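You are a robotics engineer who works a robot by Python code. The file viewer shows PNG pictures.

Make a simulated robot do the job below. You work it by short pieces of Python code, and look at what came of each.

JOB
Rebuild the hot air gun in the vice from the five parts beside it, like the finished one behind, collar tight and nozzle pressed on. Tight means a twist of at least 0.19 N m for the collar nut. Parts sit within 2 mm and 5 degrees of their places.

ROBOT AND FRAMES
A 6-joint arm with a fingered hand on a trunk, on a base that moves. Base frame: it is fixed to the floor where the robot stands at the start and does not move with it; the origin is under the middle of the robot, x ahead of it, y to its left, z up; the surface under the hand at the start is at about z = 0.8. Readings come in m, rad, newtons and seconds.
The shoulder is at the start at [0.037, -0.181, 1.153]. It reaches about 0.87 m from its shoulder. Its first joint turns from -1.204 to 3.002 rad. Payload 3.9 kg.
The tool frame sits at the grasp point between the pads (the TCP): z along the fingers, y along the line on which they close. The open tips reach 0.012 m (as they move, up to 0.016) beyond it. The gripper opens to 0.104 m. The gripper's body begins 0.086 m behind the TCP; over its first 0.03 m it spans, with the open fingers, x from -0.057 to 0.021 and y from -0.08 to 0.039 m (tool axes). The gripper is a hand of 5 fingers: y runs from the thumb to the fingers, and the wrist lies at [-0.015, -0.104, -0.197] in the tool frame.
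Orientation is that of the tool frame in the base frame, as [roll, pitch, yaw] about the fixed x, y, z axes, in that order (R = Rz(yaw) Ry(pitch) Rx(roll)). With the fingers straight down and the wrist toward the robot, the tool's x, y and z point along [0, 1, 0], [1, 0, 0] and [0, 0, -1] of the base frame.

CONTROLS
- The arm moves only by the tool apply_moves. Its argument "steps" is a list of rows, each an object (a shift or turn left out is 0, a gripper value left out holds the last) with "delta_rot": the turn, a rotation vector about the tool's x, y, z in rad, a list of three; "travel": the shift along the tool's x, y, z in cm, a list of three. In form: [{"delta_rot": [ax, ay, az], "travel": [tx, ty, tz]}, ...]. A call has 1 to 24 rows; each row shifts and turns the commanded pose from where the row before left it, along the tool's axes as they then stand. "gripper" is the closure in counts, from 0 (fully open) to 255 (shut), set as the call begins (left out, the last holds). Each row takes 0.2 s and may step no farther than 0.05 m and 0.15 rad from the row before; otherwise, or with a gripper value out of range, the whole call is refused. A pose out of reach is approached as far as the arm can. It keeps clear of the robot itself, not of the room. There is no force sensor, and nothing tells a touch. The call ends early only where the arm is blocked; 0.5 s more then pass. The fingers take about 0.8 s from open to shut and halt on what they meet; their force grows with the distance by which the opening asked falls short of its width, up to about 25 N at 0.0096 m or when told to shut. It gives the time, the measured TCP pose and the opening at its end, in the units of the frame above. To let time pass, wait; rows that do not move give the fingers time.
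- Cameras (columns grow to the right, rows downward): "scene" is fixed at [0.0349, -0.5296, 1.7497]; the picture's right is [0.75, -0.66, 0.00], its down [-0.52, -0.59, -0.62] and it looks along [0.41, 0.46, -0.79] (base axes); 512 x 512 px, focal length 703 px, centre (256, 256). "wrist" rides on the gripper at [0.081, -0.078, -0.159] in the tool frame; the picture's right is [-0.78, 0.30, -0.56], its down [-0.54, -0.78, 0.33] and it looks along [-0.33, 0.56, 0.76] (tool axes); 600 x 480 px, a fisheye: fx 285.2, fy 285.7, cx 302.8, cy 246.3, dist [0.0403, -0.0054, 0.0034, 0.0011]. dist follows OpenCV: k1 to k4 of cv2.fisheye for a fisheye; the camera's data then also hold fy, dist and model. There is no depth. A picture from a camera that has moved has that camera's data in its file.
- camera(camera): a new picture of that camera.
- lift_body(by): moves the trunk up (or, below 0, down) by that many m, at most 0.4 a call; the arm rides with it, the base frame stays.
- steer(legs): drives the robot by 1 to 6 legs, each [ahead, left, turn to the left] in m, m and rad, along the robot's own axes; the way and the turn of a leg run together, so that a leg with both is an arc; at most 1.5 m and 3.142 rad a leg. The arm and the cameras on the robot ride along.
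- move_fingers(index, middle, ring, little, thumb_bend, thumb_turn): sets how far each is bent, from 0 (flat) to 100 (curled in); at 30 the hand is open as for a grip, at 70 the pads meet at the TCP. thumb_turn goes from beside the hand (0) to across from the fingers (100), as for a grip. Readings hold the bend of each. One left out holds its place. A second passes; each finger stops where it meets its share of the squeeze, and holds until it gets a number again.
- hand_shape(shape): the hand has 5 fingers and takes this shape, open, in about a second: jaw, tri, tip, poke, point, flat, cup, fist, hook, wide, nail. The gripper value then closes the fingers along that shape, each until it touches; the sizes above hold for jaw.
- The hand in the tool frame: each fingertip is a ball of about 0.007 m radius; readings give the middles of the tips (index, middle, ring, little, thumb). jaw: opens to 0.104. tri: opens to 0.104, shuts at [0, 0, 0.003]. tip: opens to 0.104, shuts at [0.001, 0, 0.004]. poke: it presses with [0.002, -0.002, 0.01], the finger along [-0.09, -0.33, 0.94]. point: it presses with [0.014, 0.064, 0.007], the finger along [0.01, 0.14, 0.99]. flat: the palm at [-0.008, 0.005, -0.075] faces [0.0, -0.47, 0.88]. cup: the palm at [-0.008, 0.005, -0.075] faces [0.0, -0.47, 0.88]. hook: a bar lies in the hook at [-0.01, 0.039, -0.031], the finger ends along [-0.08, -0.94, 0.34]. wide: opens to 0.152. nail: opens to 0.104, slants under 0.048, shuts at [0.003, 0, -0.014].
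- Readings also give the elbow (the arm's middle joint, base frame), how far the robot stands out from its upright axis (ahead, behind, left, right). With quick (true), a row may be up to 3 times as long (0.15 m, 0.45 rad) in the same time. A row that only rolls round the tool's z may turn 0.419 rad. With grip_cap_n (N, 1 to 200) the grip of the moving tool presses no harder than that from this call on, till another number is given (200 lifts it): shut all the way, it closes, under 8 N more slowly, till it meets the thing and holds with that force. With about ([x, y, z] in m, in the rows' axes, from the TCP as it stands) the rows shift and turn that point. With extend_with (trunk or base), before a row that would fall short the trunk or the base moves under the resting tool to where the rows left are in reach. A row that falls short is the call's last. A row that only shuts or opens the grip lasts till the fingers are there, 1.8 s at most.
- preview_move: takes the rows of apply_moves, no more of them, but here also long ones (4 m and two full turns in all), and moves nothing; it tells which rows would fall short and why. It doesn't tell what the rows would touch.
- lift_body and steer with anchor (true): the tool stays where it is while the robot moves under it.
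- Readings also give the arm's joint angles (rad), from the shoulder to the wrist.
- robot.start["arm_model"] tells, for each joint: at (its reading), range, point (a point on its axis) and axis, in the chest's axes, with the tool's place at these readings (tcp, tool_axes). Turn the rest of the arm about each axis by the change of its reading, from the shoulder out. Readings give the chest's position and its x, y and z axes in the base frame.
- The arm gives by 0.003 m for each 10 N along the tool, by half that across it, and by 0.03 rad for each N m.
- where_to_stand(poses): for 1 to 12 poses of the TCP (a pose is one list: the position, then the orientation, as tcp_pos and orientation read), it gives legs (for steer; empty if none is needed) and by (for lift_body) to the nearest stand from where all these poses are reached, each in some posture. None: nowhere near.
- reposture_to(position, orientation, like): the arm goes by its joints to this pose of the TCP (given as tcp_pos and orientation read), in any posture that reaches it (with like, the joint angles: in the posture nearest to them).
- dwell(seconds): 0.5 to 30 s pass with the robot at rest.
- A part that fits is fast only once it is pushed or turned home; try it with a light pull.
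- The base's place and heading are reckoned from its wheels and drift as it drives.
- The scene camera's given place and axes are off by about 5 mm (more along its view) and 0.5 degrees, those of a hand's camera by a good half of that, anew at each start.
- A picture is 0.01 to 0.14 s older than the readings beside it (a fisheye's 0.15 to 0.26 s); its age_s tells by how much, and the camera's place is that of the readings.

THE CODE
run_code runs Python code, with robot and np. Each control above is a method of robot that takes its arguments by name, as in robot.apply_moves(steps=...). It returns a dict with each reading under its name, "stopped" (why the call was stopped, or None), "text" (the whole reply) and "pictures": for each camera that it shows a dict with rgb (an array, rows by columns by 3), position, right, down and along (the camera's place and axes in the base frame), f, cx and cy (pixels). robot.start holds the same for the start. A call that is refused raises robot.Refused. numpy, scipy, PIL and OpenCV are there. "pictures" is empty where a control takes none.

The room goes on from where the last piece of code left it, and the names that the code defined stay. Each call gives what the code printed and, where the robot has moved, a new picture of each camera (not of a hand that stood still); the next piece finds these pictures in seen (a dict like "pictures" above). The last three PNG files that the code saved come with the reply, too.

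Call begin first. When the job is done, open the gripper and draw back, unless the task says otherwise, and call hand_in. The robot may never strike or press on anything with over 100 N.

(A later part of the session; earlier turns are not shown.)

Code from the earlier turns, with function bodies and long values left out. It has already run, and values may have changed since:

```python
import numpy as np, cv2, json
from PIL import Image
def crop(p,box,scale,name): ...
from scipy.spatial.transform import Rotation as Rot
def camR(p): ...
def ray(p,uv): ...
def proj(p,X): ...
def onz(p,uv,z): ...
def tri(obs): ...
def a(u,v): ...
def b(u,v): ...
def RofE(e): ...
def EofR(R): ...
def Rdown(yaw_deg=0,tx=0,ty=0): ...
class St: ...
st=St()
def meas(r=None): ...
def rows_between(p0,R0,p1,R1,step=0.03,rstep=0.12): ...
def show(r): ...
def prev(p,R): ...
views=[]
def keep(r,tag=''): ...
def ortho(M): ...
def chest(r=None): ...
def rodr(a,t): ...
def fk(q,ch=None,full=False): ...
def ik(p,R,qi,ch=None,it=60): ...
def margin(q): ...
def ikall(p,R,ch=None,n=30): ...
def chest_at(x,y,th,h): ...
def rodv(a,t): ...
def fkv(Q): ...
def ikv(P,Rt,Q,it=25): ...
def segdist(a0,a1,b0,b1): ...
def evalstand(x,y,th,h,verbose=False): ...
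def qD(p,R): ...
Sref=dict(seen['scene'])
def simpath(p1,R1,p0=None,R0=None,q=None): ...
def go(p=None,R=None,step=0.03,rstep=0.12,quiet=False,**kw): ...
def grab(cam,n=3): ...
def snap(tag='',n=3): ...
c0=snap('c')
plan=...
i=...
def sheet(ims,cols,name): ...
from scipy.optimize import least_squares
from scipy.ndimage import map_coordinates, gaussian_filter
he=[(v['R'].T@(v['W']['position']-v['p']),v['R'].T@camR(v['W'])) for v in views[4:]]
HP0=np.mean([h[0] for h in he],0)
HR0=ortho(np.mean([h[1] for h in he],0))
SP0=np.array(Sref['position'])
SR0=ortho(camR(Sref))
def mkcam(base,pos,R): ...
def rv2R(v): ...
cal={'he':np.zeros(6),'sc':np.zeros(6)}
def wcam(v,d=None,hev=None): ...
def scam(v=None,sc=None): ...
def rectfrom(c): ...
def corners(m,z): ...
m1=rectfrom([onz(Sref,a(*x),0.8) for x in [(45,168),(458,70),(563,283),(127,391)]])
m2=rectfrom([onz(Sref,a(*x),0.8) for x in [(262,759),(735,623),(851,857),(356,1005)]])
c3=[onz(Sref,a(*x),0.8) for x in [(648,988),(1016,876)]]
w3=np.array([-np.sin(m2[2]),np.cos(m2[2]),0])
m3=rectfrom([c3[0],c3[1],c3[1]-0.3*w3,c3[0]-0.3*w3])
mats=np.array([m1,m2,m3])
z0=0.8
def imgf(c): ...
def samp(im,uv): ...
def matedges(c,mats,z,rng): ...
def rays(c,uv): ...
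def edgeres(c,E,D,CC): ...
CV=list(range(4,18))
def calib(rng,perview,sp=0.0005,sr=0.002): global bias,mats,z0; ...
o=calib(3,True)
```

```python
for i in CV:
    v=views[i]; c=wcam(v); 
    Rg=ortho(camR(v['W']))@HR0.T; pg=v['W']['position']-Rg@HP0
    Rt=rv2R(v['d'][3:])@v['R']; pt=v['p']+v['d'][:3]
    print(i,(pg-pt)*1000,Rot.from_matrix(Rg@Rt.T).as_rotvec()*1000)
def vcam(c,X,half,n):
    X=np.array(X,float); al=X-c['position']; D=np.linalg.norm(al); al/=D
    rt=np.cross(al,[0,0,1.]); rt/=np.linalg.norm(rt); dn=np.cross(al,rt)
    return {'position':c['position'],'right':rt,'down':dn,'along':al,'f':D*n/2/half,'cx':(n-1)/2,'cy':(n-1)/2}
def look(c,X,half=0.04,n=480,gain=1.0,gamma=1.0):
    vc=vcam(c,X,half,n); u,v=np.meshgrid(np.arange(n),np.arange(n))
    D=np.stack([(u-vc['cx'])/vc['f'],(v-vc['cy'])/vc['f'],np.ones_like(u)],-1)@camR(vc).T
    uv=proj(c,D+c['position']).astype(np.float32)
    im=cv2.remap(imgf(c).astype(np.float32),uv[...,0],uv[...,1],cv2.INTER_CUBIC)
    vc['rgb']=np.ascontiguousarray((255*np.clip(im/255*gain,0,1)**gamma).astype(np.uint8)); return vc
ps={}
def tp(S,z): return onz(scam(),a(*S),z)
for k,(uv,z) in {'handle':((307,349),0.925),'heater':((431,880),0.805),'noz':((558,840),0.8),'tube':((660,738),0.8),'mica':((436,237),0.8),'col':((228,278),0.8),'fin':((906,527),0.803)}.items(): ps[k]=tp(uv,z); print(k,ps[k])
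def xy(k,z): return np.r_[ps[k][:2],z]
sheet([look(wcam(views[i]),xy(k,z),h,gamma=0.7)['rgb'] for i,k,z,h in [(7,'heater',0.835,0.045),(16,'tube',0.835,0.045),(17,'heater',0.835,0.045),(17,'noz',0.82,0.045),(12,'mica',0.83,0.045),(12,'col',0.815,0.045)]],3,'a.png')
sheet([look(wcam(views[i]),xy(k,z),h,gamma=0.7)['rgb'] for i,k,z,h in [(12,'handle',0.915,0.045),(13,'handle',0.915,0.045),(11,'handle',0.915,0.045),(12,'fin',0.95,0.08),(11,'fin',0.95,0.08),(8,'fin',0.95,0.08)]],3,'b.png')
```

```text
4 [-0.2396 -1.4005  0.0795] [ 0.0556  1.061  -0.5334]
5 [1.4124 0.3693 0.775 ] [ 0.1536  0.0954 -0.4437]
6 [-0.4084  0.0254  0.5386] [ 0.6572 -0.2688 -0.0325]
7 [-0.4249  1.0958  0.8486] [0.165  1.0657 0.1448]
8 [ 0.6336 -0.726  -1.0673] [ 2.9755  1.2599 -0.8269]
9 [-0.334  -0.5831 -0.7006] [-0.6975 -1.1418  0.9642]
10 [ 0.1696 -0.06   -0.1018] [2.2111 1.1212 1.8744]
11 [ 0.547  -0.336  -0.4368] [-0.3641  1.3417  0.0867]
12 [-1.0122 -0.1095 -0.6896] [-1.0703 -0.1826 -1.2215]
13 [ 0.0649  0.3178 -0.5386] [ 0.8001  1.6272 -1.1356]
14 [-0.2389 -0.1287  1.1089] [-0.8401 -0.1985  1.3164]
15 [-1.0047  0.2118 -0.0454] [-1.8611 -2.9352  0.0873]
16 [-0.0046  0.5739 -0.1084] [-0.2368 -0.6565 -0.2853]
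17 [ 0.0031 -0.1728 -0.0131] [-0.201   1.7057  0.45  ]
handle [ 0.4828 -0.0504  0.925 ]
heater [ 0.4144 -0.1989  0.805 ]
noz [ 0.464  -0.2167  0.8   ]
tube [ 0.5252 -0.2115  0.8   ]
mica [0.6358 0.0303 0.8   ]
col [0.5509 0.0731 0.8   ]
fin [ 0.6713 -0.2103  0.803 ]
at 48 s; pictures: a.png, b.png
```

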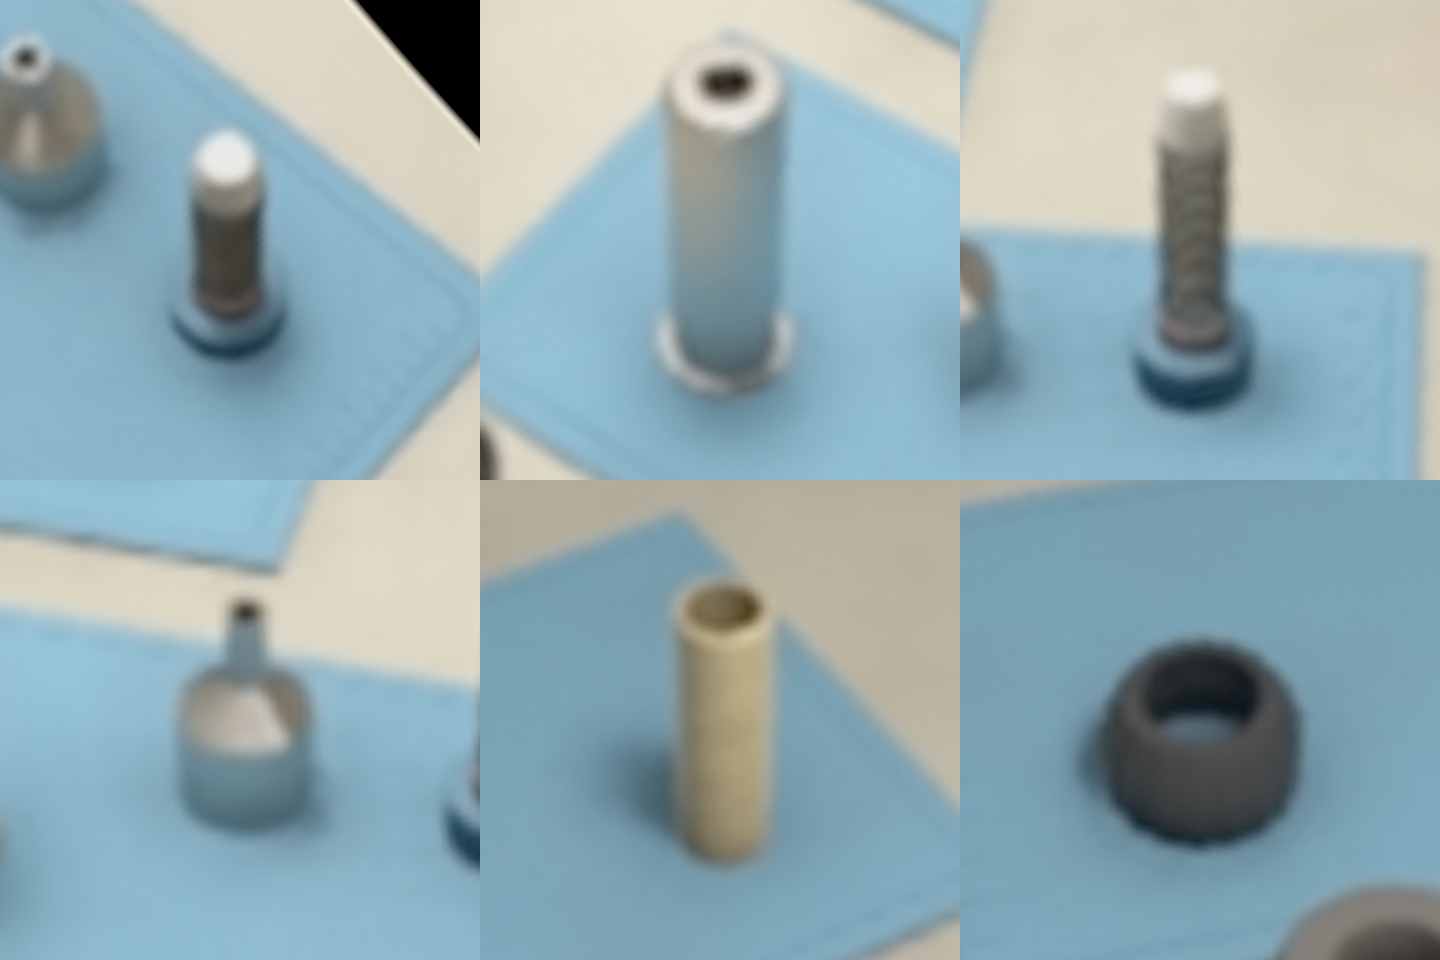

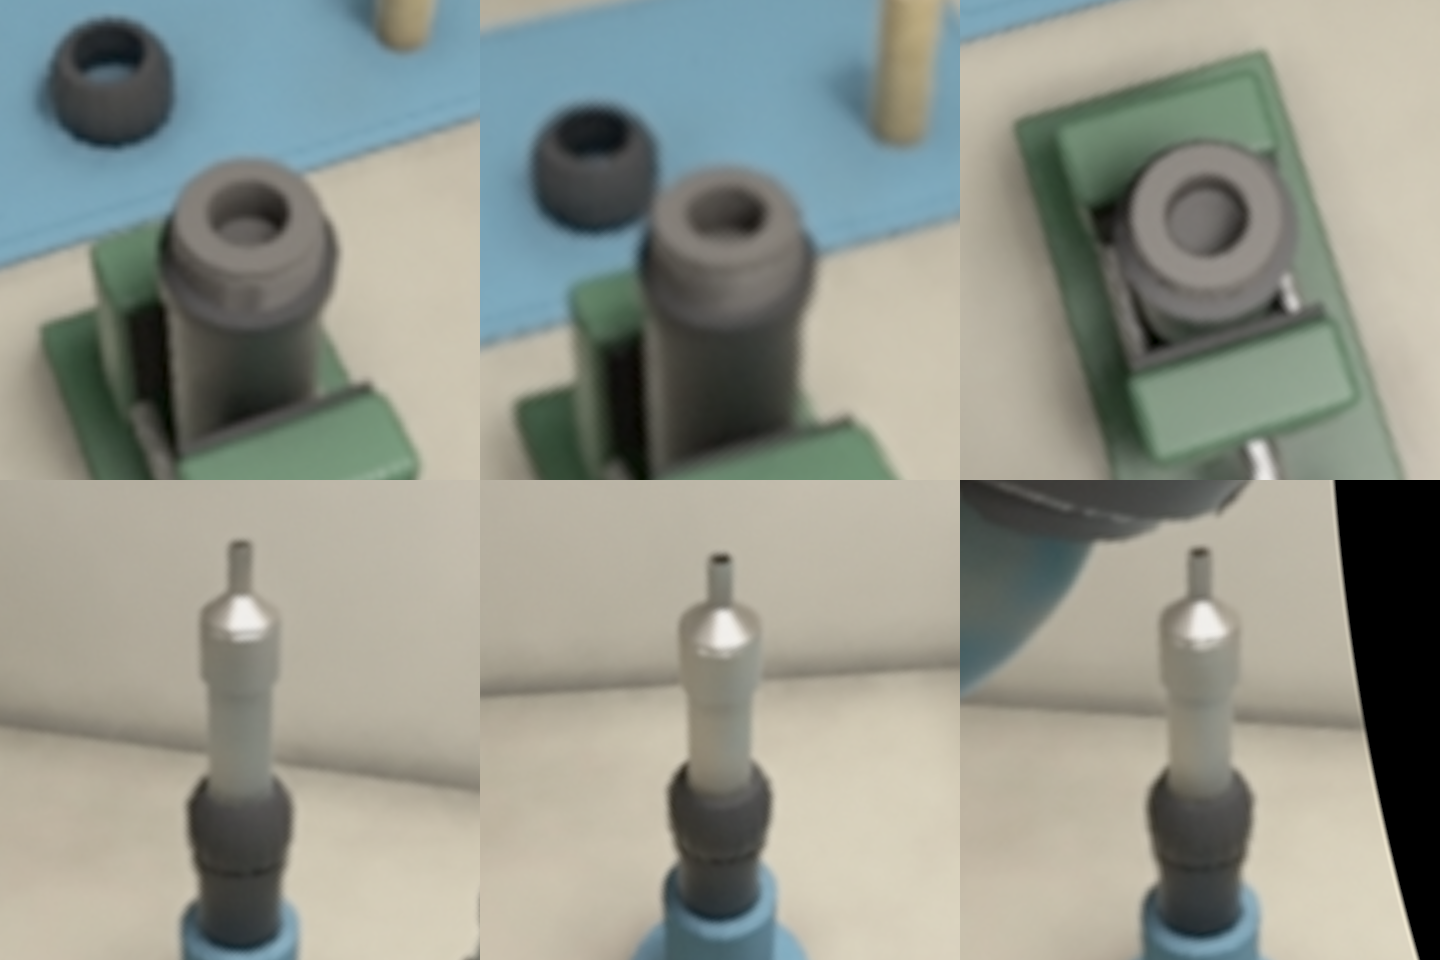

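```python
def basis(ax):
    ax=ax/np.linalg.norm(ax); u=np.cross([0,1,0],ax); u/=np.linalg.norm(u); return u,np.cross(ax,u),ax
def featpts(c,B,ax,feats):
    # feats: ('c',r,z,a0,a1) arc, angle 0 faces the camera, mirrored; ('s',r1,z1,r2,z2[,side]) silhouette. mm
    ax=ax/np.linalg.norm(ax); d=c['position']-B; h=d@ax; e1=d-h*ax; L=np.linalg.norm(e1); e1/=L; e2=np.cross(ax,e1)
    P=[];T=[];I=[]
    for fi,f in enumerate(feats):
        if f[0]=='c':
            n=max(3,int(abs(f[4]-f[3])/12)); A=np.radians(f[3]+(f[4]-f[3])*(np.arange(n)+.5)/n); A=np.r_[A,-A] if len(f)<6 else A*f[5]
            P.append(B+ax*f[2]/1e3+f[1]/1e3*(np.cos(A)[:,None]*e1+np.sin(A)[:,None]*e2)); T.append(-np.sin(A)[:,None]*e1+np.cos(A)[:,None]*e2); I+=[fi]*len(A)
        else:
            r1,z1,r2,z2=np.array(f[1:5])/1e3; k=(r2-r1)/(z2-z1); ca=np.clip((r1+k*(h-z1))/L,-.99,.99); n=12
            t=(np.arange(n)+.5)/n
            for sg in ((1,-1) if len(f)<6 else (f[5],)):
                rd=ca*e1+sg*np.sqrt(1-ca*ca)*e2
                P.append(B+(z1+(z2-z1)*t)[:,None]*ax+(r1+(r2-r1)*t)[:,None]*rd); T.append(np.tile((ax+k*rd)/np.hypot(1,k),(n,1))); I+=[fi]*n
    return np.vstack(P),np.vstack(T),np.array(I)
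def findedges(c,P,T,rng,thr=5,mask=None):
    im=imgf(c); uv=proj(c,P); t=proj(c,P+T*1e-4)-uv; t/=np.linalg.norm(t,axis=1,keepdims=True); N=np.c_[t[:,1],-t[:,0]]
    ss=np.arange(-rng-2.5,rng+2.51,0.25)
    if '_g' not in c: c['_g']=None
    pr=np.mean([samp(im,uv[:,None]+N[:,None]*ss[None,:,None]+t[:,None]*o) for o in(-.7,0,.7)],0)
    pr=gaussian_filter(pr,(0,2.0,0)); g=np.linalg.norm(np.gradient(pr,axis=1),axis=2)*4/np.sqrt(3)
    w=np.where(np.abs(ss)<=rng,np.exp(-0.5*(ss/(rng*1.0))**2),0)
    loc=(g>=np.roll(g,1,1))&(g>=np.roll(g,-1,1)); sc=g*loc*w; j=np.clip(sc.argmax(1),3,len(ss)-4); ii=np.arange(len(j))
    gm,g0,gp=g[ii,j-2],g[ii,j],g[ii,j+2]; off=np.clip(0.5*(gm-gp)/np.minimum(gm-2*g0+gp,-1e-6),-1,1)*0.5
    E=uv+N*(ss[j]+off)[:,None]; H,Wd=im.shape[:2]
    ok=(sc.max(1)>0)&(g0>thr)&(uv[:,0]>5)&(uv[:,0]<Wd-5)&(uv[:,1]>5)&(uv[:,1]<H-5)
    if mask is not None:
        ok&=~mask[np.clip(uv[:,1].round().astype(int),0,H-1),np.clip(uv[:,0].round().astype(int),0,Wd-1)]
    return E,N,ok,g0
def fit(cams,model,p0,free,rngs=(3,2,1.5),masks=None,prior=None,verbose=True,thr=5):
    # p: dict with x,y,z (mm), tx,ty (deg) and shape values; model(p,ci)->feats
    p=dict(p0); prior=prior or {}
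    def pose(p): return np.array([p['x'],p['y'],p['z']])/1e3,np.array([np.tan(np.radians(p.get('tx',0))),np.tan(np.radians(p.get('ty',0))),1.])
    for rng in rngs:
        obs=[]
        for ci,c in enumerate(cams):
            P,T,I=featpts(c,*pose(p),model(p,ci)); obs.append(findedges(c,P,T,rng*(1 if c.get('model')=='fisheye' else 0.7),thr,None if masks is None else masks[ci]))
        def f(x,split=False):
            pp=dict(p);pp.update(zip(free,x));rs=[]
            for ci,(c,(E,N,ok,g0)) in enumerate(zip(cams,obs)):
                P,T,I=featpts(c,*pose(pp),model(pp,ci)); rs.append((((proj(c,P)-E)*N).sum(1))[ok])
            if split: return rs
            return np.r_[np.concatenate(rs)/0.25,[(pp[k]-p0[k])/prior.get(k,10) for k in free]]
        o=least_squares(f,[p[k] for k in free],loss='cauchy',f_scale=1.5,max_nfev=20); p.update(zip(free,o.x))
    sd=np.sqrt(np.diag(np.linalg.pinv(o.jac.T@o.jac)))
    if verbose:
        print(' '.join(f'{k}={p[k]:.2f}({s_:.2f})' for k,s_ in zip(free,sd)),'|',[(len(r),round(float(np.median(np.abs(r))),2)) if len(r) else 0 for r in f(o.x,True)])
    p['_obs']=obs; return p
def ppose(p): return np.array([p['x'],p['y'],p['z']])/1e3,np.array([np.tan(np.radians(p.get('tx',0))),np.tan(np.radians(p.get('ty',0))),1.])
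def overlay(c,items,X,half=0.045,n=480,gamma=0.7,gain=1.0):
    vc=look(c,X,half,n,gain,gamma); im=vc['rgb']
    for k,(p,feats) in enumerate(items):
        P,T,I=featpts(c,*ppose(p),feats)
        for u,v in proj(vc,P): cv2.circle(im,(int(round(u*4)),int(round(v*4))),5,[(255,0,0),(0,255,0),(255,255,0)][k%3],-1,cv2.LINE_AA,2)
    return im
# mask of the open hand in the wrist picture
stack=np.array([views[i]['W']['rgb'] for i in CV]).astype(float)
hm=np.zeros((480,600),np.uint8)
cv2.fillPoly(hm,[np.array([(300,225),(315,205),(375,182),(410,182),(600,280),(600,480),(445,480),(445,410),(400,350),(330,378),(290,398),(255,400),(250,370),(300,335),(330,280),(360,262),(320,252)])],1); hm=hm>0
def M_handle(p,ci): return [('c',p['ri'],0,0,180),('c',p['ro'],0,0,180)]
def M_heater(p,ci): return [('s',p['r'],18,p['r'],p['h']-14),('c',p['rt'],p['h'],100,180),('c',p['rh'],0,0,70)]
def M_mica(p,ci): return [('s',p['r'],3,p['r'],p['h']-3),('c',p['r'],p['h'],100,180),('c',p['ri'],p['h'],0,180),('c',p['r'],0,0,80)]
def M_tube(p,ci): return [('s',p['r'],14,p['r'],p['h']-5),('c',p['rt'],p['h'],100,180),('c',p['ri'],p['h'],0,180),('c',p['rf'],0,0,80)]
def M_noz(p,ci): return [('s',p['r'],2,p['r'],p['h1']-2),('c',p['r'],0,0,80),('c',p['r'],p['h1'],0,80),('c',p['rt'],p['h'],100,180),('c',p['ri'],p['h'],0,180)]
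def M_col(p,ci): return [('c',p['ri'],p['h'],0,180),('c',p['r'],p['zb'],0,70)]
MOD={'handle':M_handle,'heater':M_heater,'mica':M_mica,'tube':M_tube,'noz':M_noz,'col':M_col}
G={'handle':dict(z=925,ri=7,ro=13),'heater':dict(z=800,r=6.3,h=68,rt=5,rh=11),'mica':dict(z=800,r=8.7,ri=7,h=60),'tube':dict(z=800,r=10.5,rt=10.5,ri=5,rf=14,h=70),'noz':dict(z=800,r=12.5,h1=20,h=45,rt=4,ri=2.7),'col':dict(z=800,ri=11.3,h=23,r=18,zb=1)}
for k in G: G[k].update(x=ps[k][0]*1e3,y=ps[k][1]*1e3)
VV={'handle':[6,7,12,13],'heater':[7,17,12,11],'mica':[6,12,16,10],'tube':[7,16,12,11],'noz':[7,17,12,11],'col':[6,12,16,10]}
for nm,ks in (('a.png',['handle','heater','mica']),('b.png',['tube','noz','col'])):
    sheet([overlay(c,[(G[k],MOD[k](G[k],0))],xy(k,0.915 if k=='handle' else 0.83),n=360) for k in ks for c in [wcam(views[i]) for i in VV[k]]+[scam()]],5,nm)
```

```text
at 48 s; pictures: a.png, b.png
```

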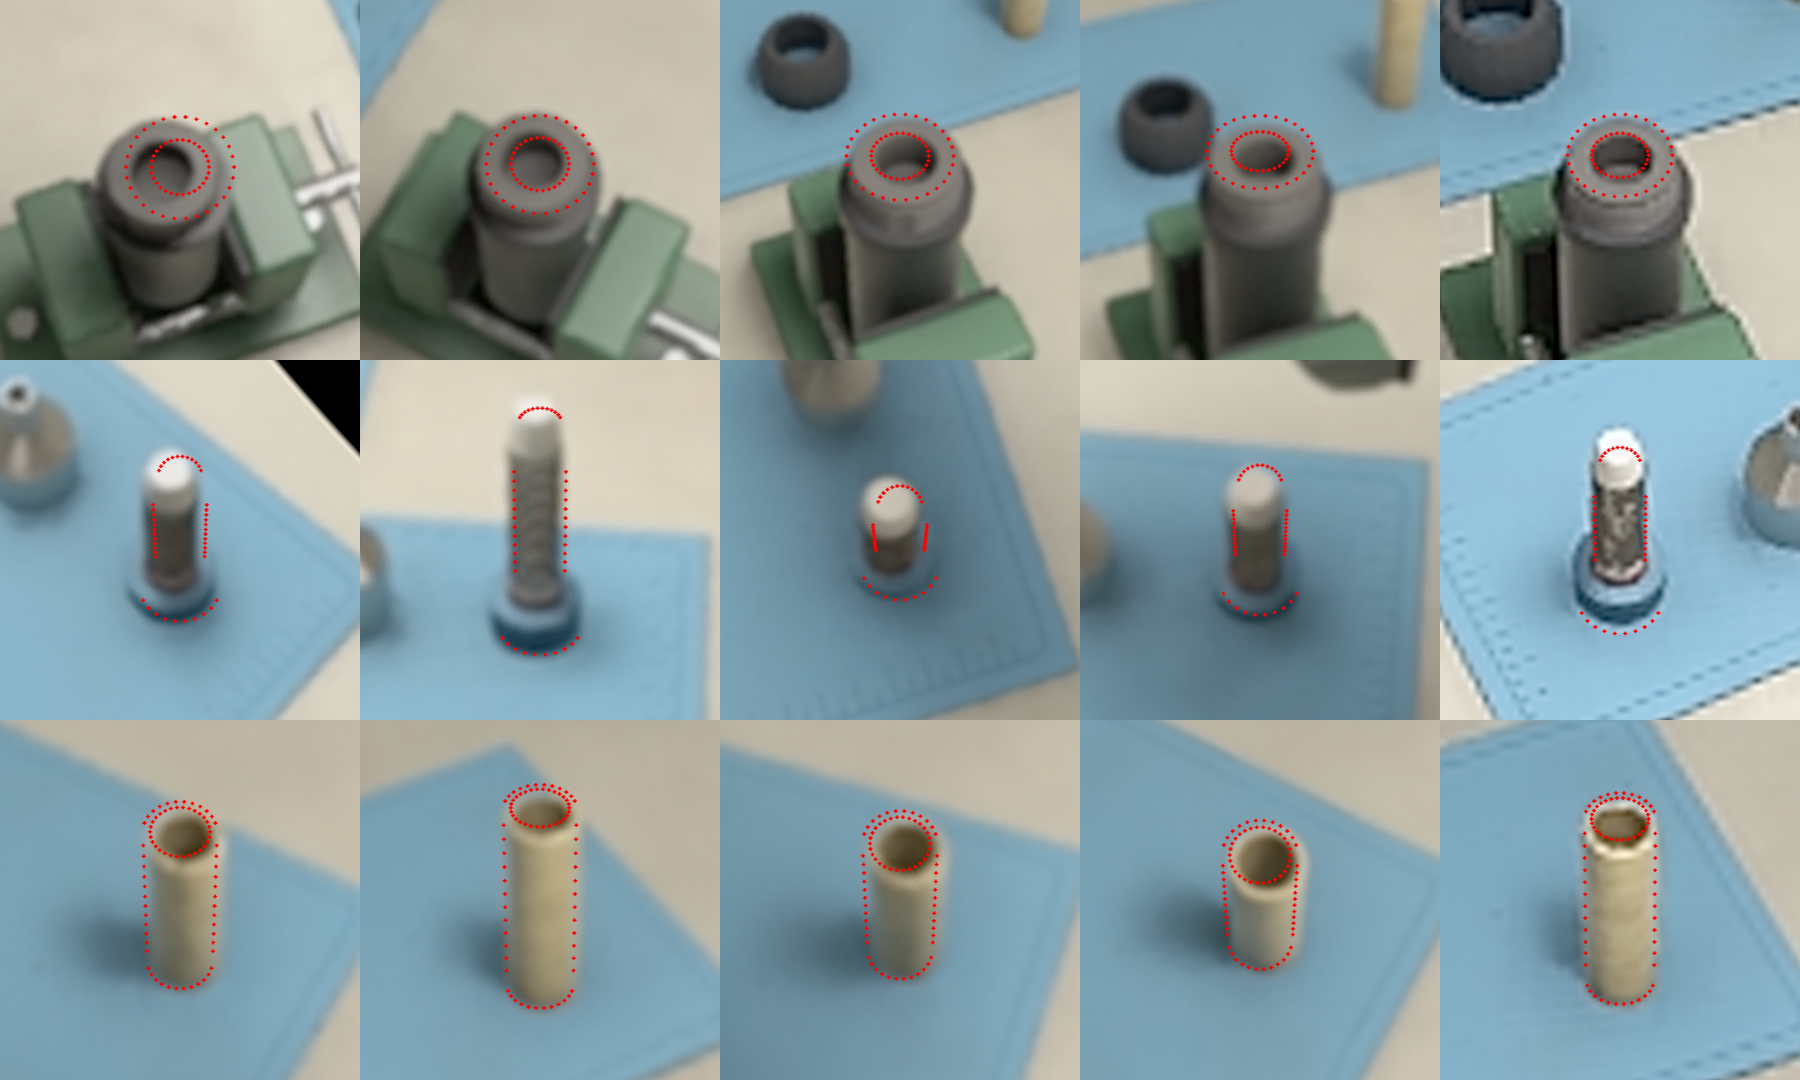

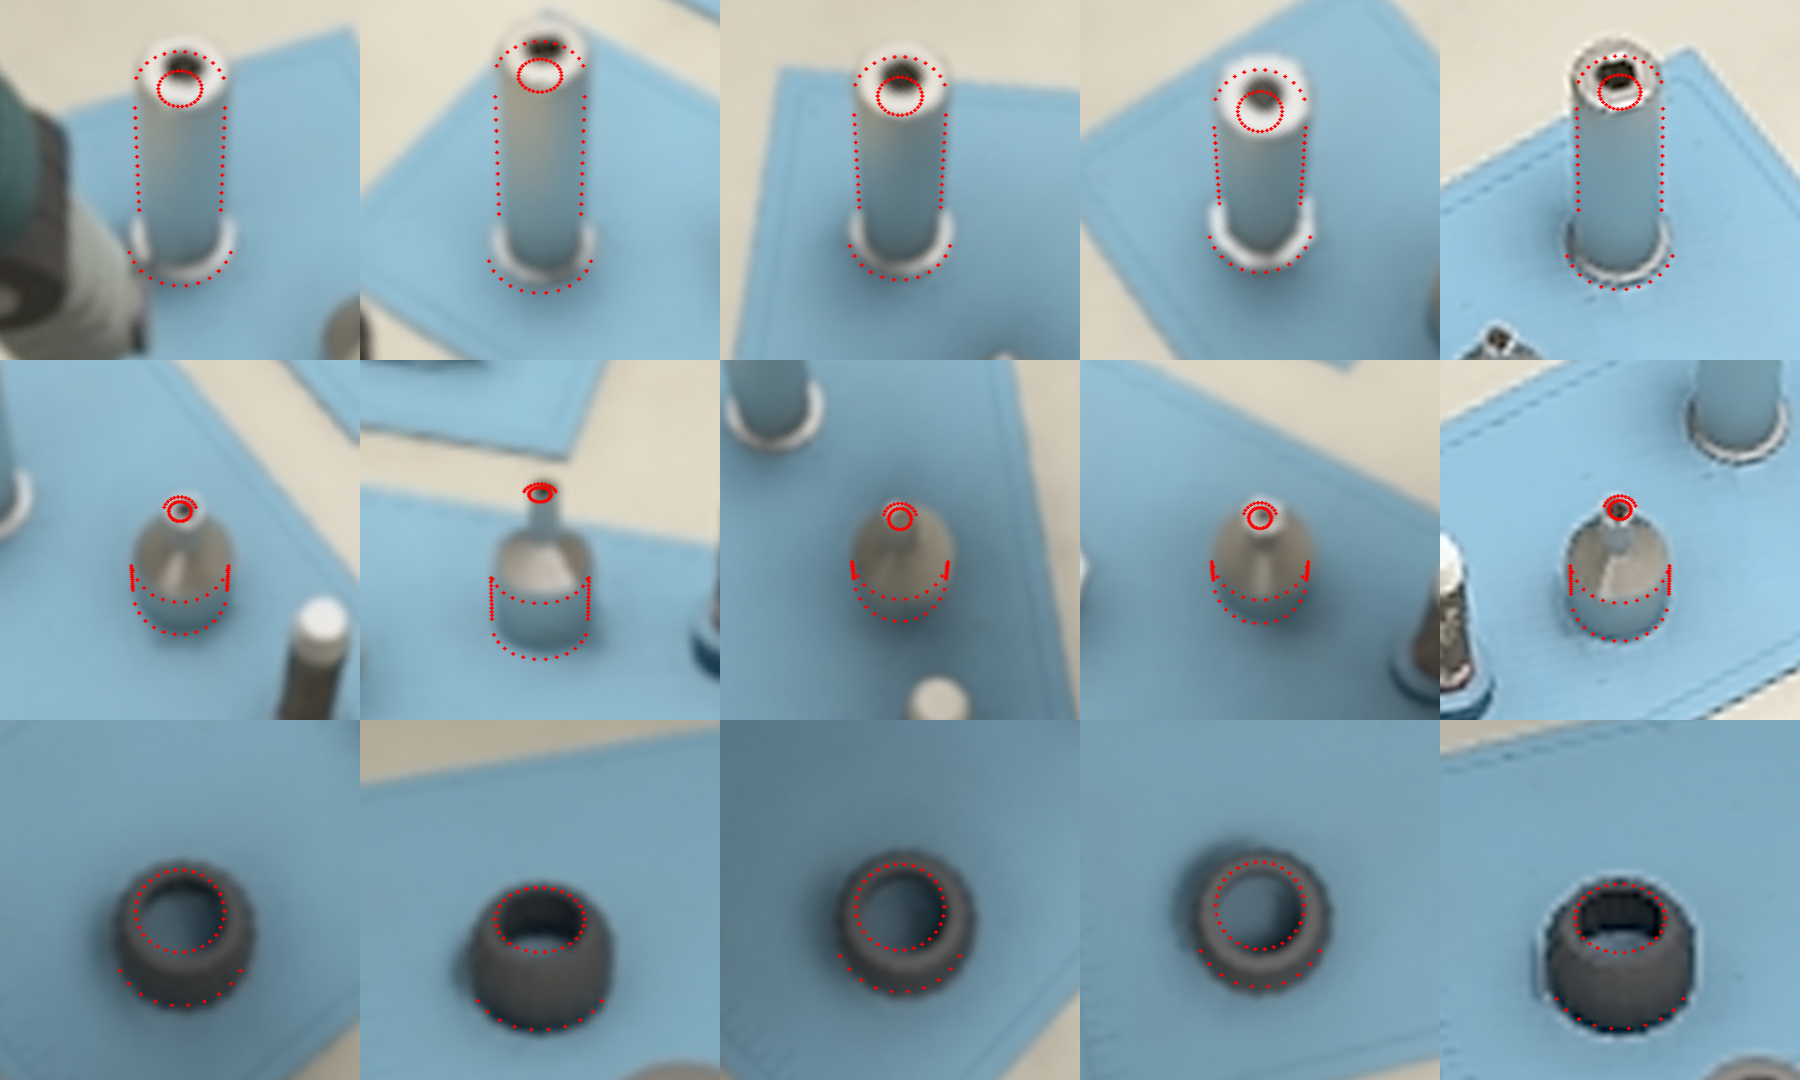

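```python
G['handle'].update(x=G['handle']['x']+2,y=G['handle']['y']+3,z=921)
G['heater'].update(x=G['heater']['x']+1.5,y=G['heater']['y']+2,h=71)
G['tube'].update(h=76,rf=13,ri=4.5); G['mica'].update(h=57); G['noz'].update(h1=22,ri=2.2); G['col'].update(h=22,r=18.5)
allc=[wcam(views[i]) for i in CV]+[scam()]; allm=[hm]*len(CV)+[None]
F={}
for k in G:
    free=[n for n in G[k] if n!='z' or k=='handle']
    print(k); F[k]=fit(allc,MOD[k],G[k],free,rngs=(3,2.5,2,1.5,1.5),masks=allm)
for nm,ks in (('a.png',['handle','heater','mica']),('b.png',['tube','noz','col'])):
    sheet([overlay(c,[(F[k],MOD[k](F[k],0))],xy(k,0.915 if k=='handle' else 0.83),n=360) for k in ks for c in [wcam(views[i]) for i in VV[k]]+[scam()]],5,nm)
def M_fin(p,ci): return [('s',p['rt'],p['zc']+10,p['rt'],p['zn']-8),('s',p['rn'],p['zn']+2,p['rn'],p['zn']+20),('s',p['rs'],p['zt']-12,p['rs'],p['zt']-2),('c',p['rs'],p['zt'],100,180),('c',p['rn'],p['zn'],0,80),('c',p['rt'],p['zc'],0,80),('c',p['rb'],p['zb'],0,70),('s',p['rb2'],p['zb']+6,p['rb3'],p['zb']+18)]
G['fin']=dict(x=ps['fin'][0]*1e3,y=ps['fin'][1]*1e3,z=800,rt=10.5,rn=13,rs=4,zt=205,zn=160,zc=122,zb=98,rb=17,rb2=17.5,rb3=18)
sheet([overlay(c,[(G['fin'],M_fin(G['fin'],0))],xy('fin',0.95),0.07,n=560) for c in [wcam(views[i]) for i in (12,11,8)]+[scam()]],4,'c.png')
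```

```text
handle
z=917.81(0.05) ri=7.79(0.02) ro=13.61(0.02) x=486.55(0.02) y=-48.23(0.02) | [(54, 0.1), (56, 0.29), (57, 0.27), (59, 0.11), (55, 0.16), (54, 0.3), (50, 0.31), (60, 0.16), (56, 0.34), (60, 0.25), (49, 0.23), (54, 0.38), (60, 0.16), (53, 0.12), (60, 0.31)]
heater
r=6.70(0.03) h=72.96(0.17) rt=4.88(0.06) rh=11.37(0.06) x=416.21(0.03) y=-197.15(0.04) | [(46, 0.63), (46, 0.12), (46, 0.24), (46, 0.15), (46, 0.15), 0, (29, 0.28), (46, 0.14), (44, 0.38), (45, 0.21), (46, 0.44), (46, 0.19), (4, 0.71), (46, 0.18), (46, 0.18)]
mica
r=8.55(0.03) ri=6.40(0.03) h=58.70(0.08) x=634.77(0.05) y=28.76(0.03) | [(76, 0.29), (78, 0.23), (75, 0.24), (77, 0.24), (77, 0.22), (74, 0.27), (78, 0.39), (75, 0.35), (78, 0.26), (78, 0.44), (77, 0.23), (77, 0.29), (73, 0.14), (70, 0.28), (78, 0.22)]
tube
r=10.65(0.03) rt=9.44(0.07) ri=4.18(0.03) rf=12.79(0.07) h=79.19(0.07) x=524.27(0.03) y=-211.58(0.03) | [(78, 0.37), (78, 0.15), 0, (69, 0.13), (78, 0.16), (73, 0.14), (78, 0.17), (78, 0.19), (78, 0.2), (50, 0.15), (17, 0.36), (20, 0.27), (77, 0.17), (52, 0.12), (78, 0.26)]
noz
r=12.98(0.02) h1=23.46(0.13) h=47.02(0.07) rt=2.01(0.04) ri=2.01(0.02) x=462.94(0.02) y=-216.80(0.03) | [(87, 0.19), (45, 0.1), (59, 0.14), (90, 0.14), (89, 0.1), (29, 0.41), (90, 0.18), (86, 0.19), (66, 0.18), (89, 0.13), (54, 0.13), (86, 0.1), (88, 0.11), (90, 0.18), (89, 0.26)]
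col
ri=13.11(0.04) h=23.11(0.18) r=20.29(0.15) zb=2.61(0.32) x=549.69(0.09) y=73.65(0.07) | [(35, 0.39), (36, 0.45), (33, 0.58), (31, 0.33), (33, 0.28), (33, 0.44), (38, 0.45), 0, (38, 0.44), (37, 0.43), (36, 0.47), (36, 0.41), (33, 0.57), (36, 0.53), (36, 0.42)]
at 48 s; pictures: a.png, b.png
```

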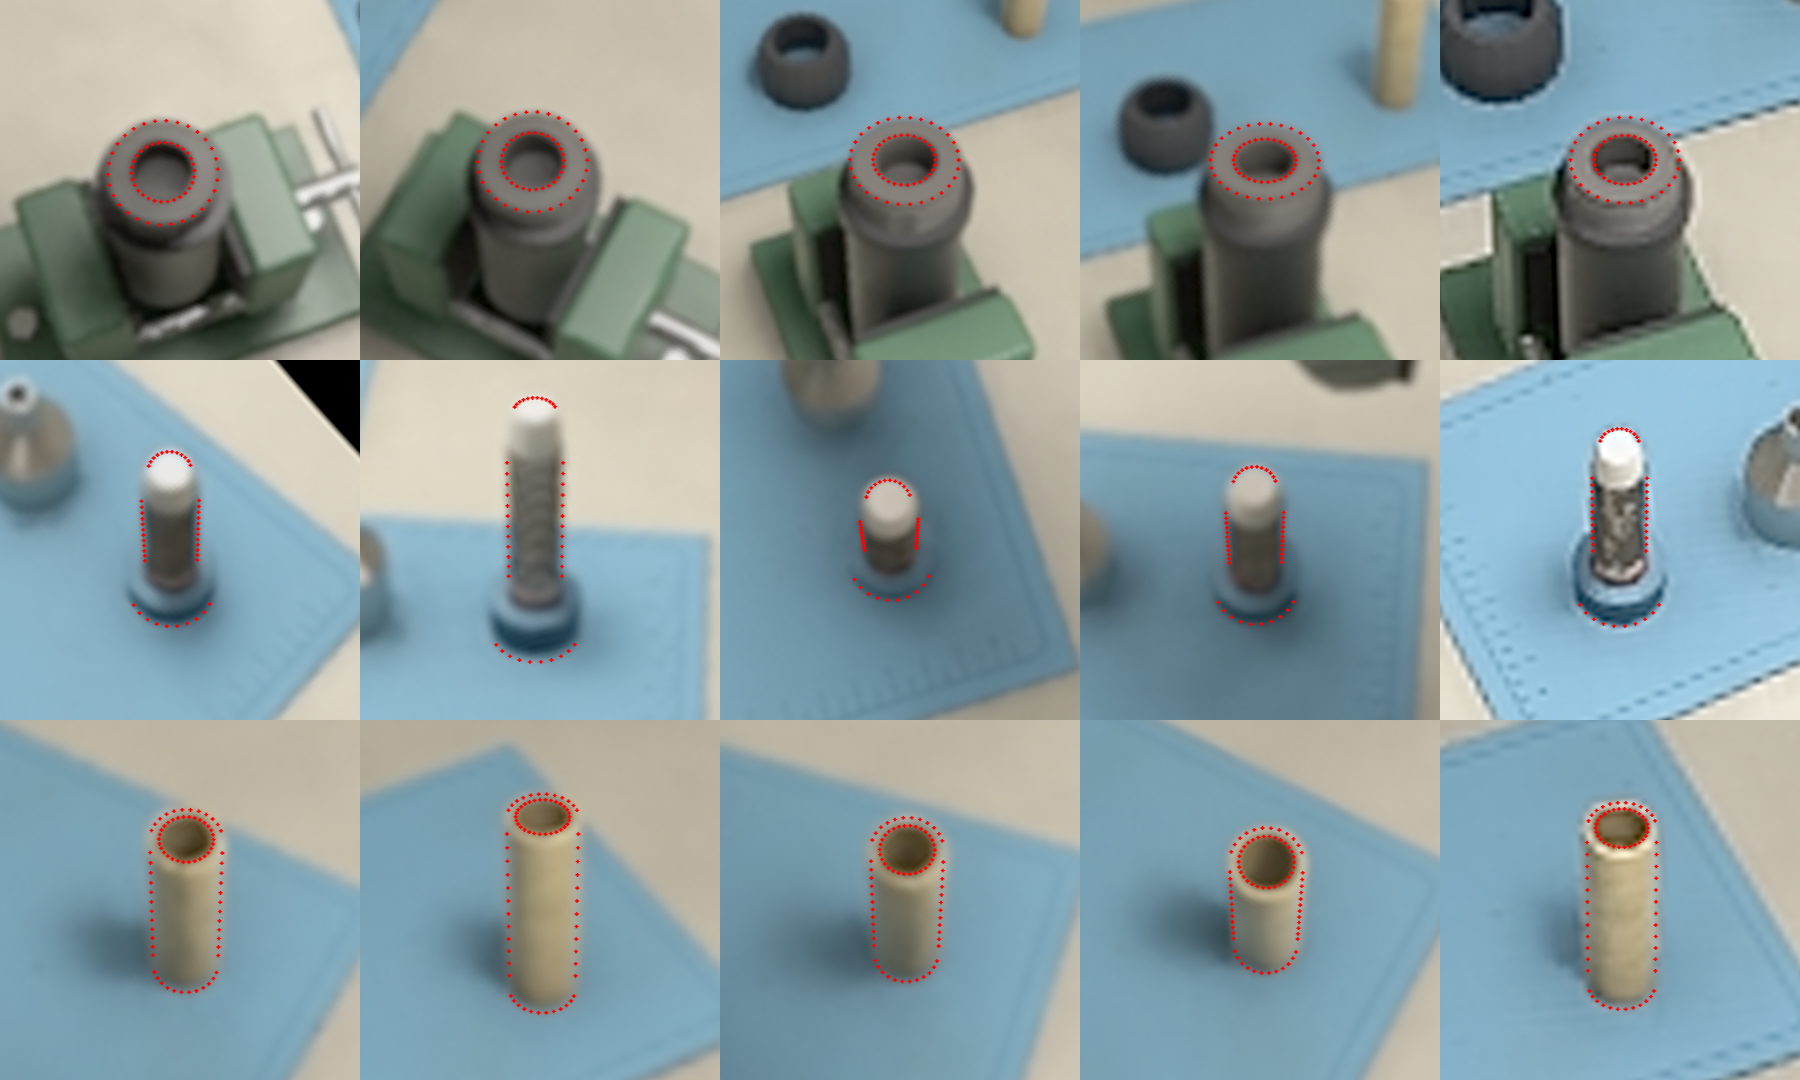

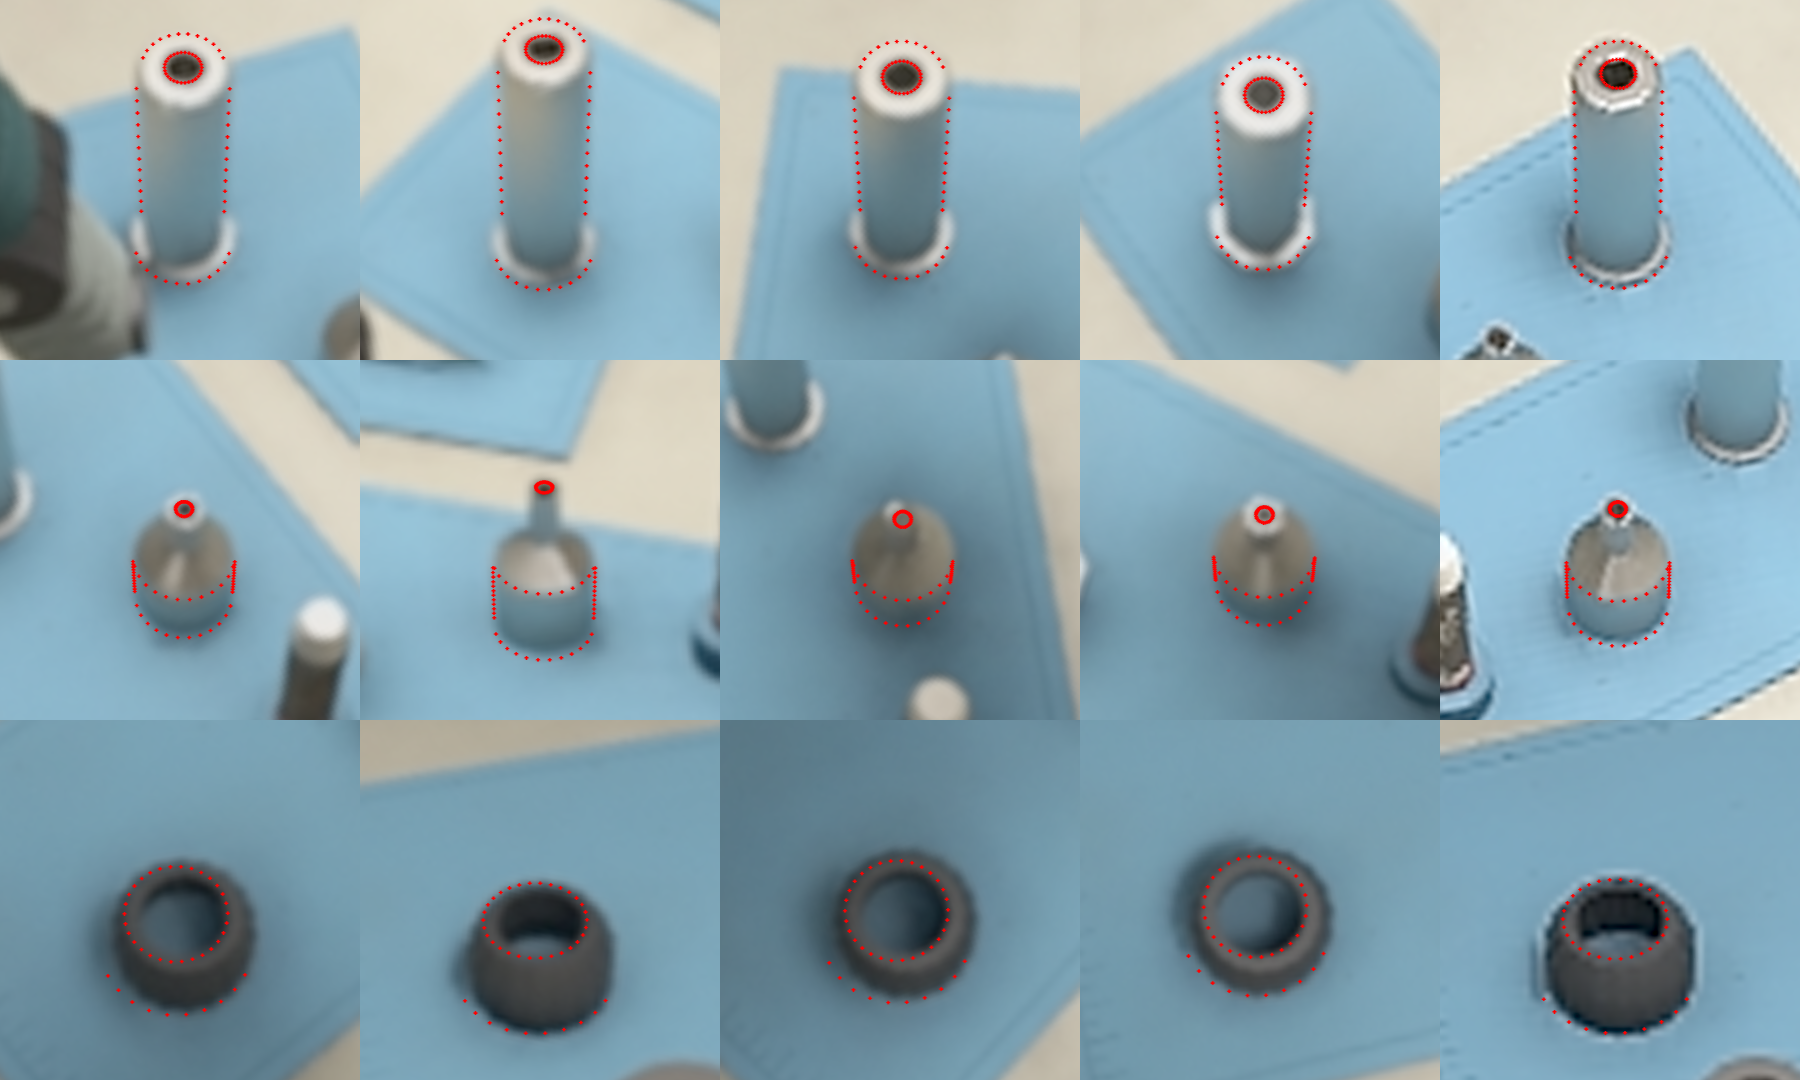

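```python
def M_col(p,ci): return [('c',p['ri'],p['h'],100,180),('c',p['r'],p['zb'],0,75),('c',p['r2'],p['z2'],80,125)]
MOD['col']=M_col
G['col']=dict(x=551,y=73,z=800,ri=11.3,h=22,r=18.5,zb=1,r2=17.5,z2=14)
F['col']=fit(allc,M_col,G['col'],['x','y','ri','h','r','zb','r2','z2'],rngs=(1.5,1.2,1.2),masks=allm)
k='col'; sheet([overlay(c,[(F[k],MOD[k](F[k],0))],xy(k,0.812),0.03,n=360,gamma=0.55) for c in [wcam(views[i]) for i in [6,12,13,17]]+[scam()]],5,'a.png')
sheet([overlay(c,[(G['fin'],M_fin(G['fin'],0))],xy('fin',0.95),0.07,n=560)[:,110:450] for c in [wcam(views[i]) for i in (12,11,8,10)]+[scam()]],5,'b.png')
```

```text
x=549.49(0.06) y=71.28(0.05) ri=10.44(0.09) h=28.73(0.29) r=18.24(0.07) zb=2.09(0.17) r2=18.69(0.07) z2=16.43(0.41) | [(22, 0.09), (24, 0.09), (30, 0.12), (26, 0.09), (27, 0.16), (29, 0.17), (29, 0.22), 0, (28, 0.15), (30, 0.23), (25, 0.14), (26, 0.19), (28, 0.14), (26, 0.1), (27, 0.17)]
at 48 s; pictures: a.png, b.png
```

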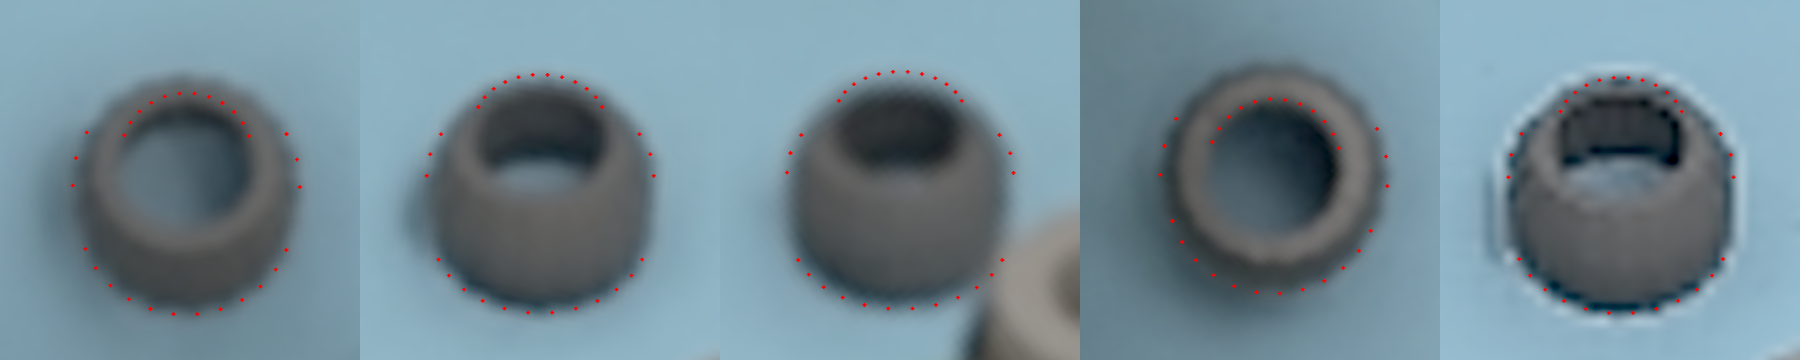

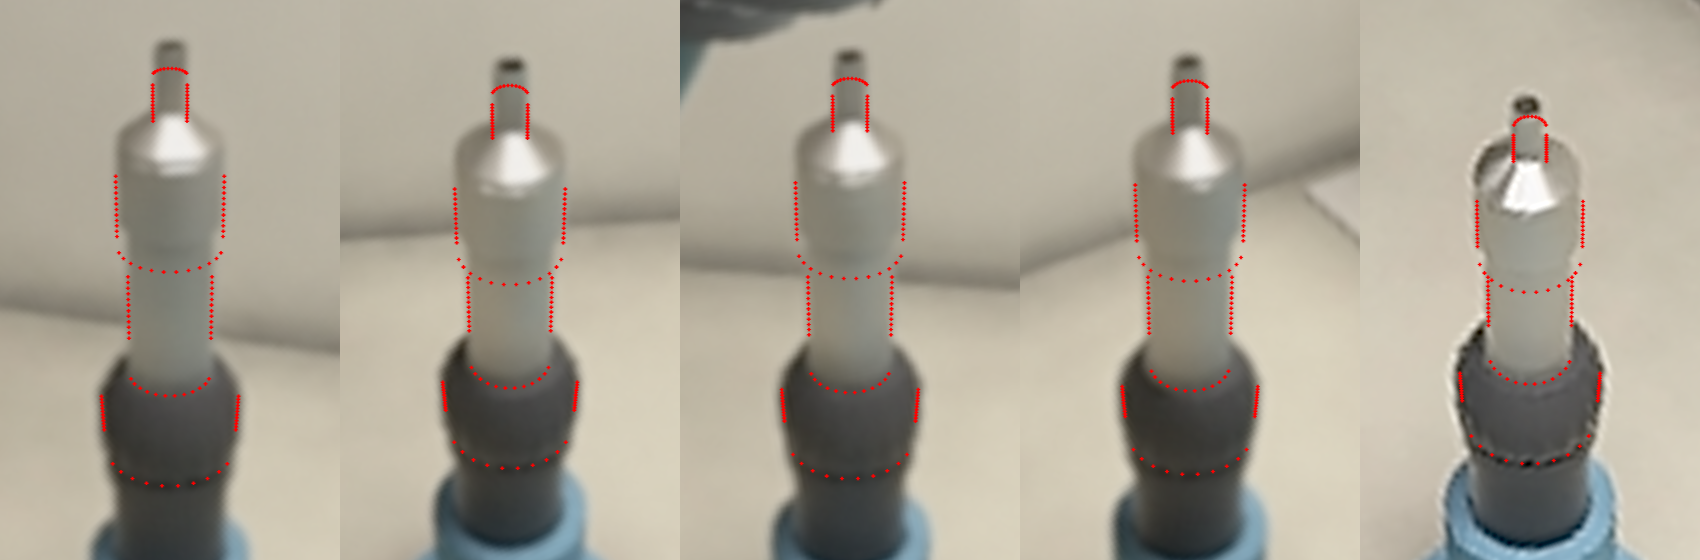

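```python
def M_col(p,ci): return [('c',p['rt'],p['h'],135,180),('c',p['r'],p['zb'],0,75),('c',p['r2'],p['z2'],85,110)]
MOD['col']=M_col
G['col']=dict(x=549.5,y=71.3,z=800,rt=14,h=23,r=18.2,zb=2,r2=18.5,z2=14)
oc=[wcam(views[i]) for i in (6,7,8,9,12,13,14,15,16)]+[scam()]
F['col']=fit(oc,M_col,G['col'],['x','y','rt','h','r','zb','r2','z2'],rngs=(1.5,1.2,1.2),masks=[hm]*9+[None],prior={'z2':1})
k='col'; sheet([overlay(c,[(F[k],MOD[k](F[k],0)+[('c',11.3,F[k]['h'],0,180)])],xy(k,0.812),0.03,n=360,gamma=0.55) for c in [wcam(views[i]) for i in [6,12,13,17]]+[scam()]],5,'a.png')
G['fin'].update(zt=212,zn=165,zc=124,rs=3.7,rb2=17.8,rb3=18.4)
fc=[wcam(views[i]) for i in (4,8,9,10,11,12,15)]+[scam()]
F['fin']=fit(fc,M_fin,G['fin'],[n for n in G['fin'] if n!='z'],rngs=(1.5,1.5,1.2),masks=[hm]*7+[None],thr=2,prior={'rb':0.5})
sheet([overlay(c,[(F['fin'],M_fin(F['fin'],0))],xy('fin',0.95),0.07,n=560,gamma=0.55)[:,110:450] for c in [wcam(views[i]) for i in (12,11,8,10)]+[scam()]],5,'b.png')
```

```text
x=549.39(0.11) y=71.14(0.09) rt=18.10(0.24) h=19.22(0.40) r=18.12(0.11) zb=2.10(0.20) r2=18.76(0.10) z2=15.50(0.72) | [(24, 0.09), (24, 0.07), (24, 0.15), (23, 0.11), (24, 0.15), (24, 0.12), (24, 0.11), (24, 0.12), (24, 0.07), (24, 0.15)]
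x=671.71(0.05) y=-210.25(0.03) rt=10.60(0.03) rn=12.72(0.04) rs=3.65(0.03) zt=211.71(0.07) zn=163.01(0.12) zc=125.90(0.11) zb=101.72(0.29) rb=19.43(0.23) rb2=18.75(0.07) rb3=18.11(0.07) | [(124, 0.23), (130, 0.16), (132, 0.13), (131, 0.14), (130, 0.18), (129, 0.14), (91, 0.21), (122, 0.45)]
at 48 s; pictures: a.png, b.png
```

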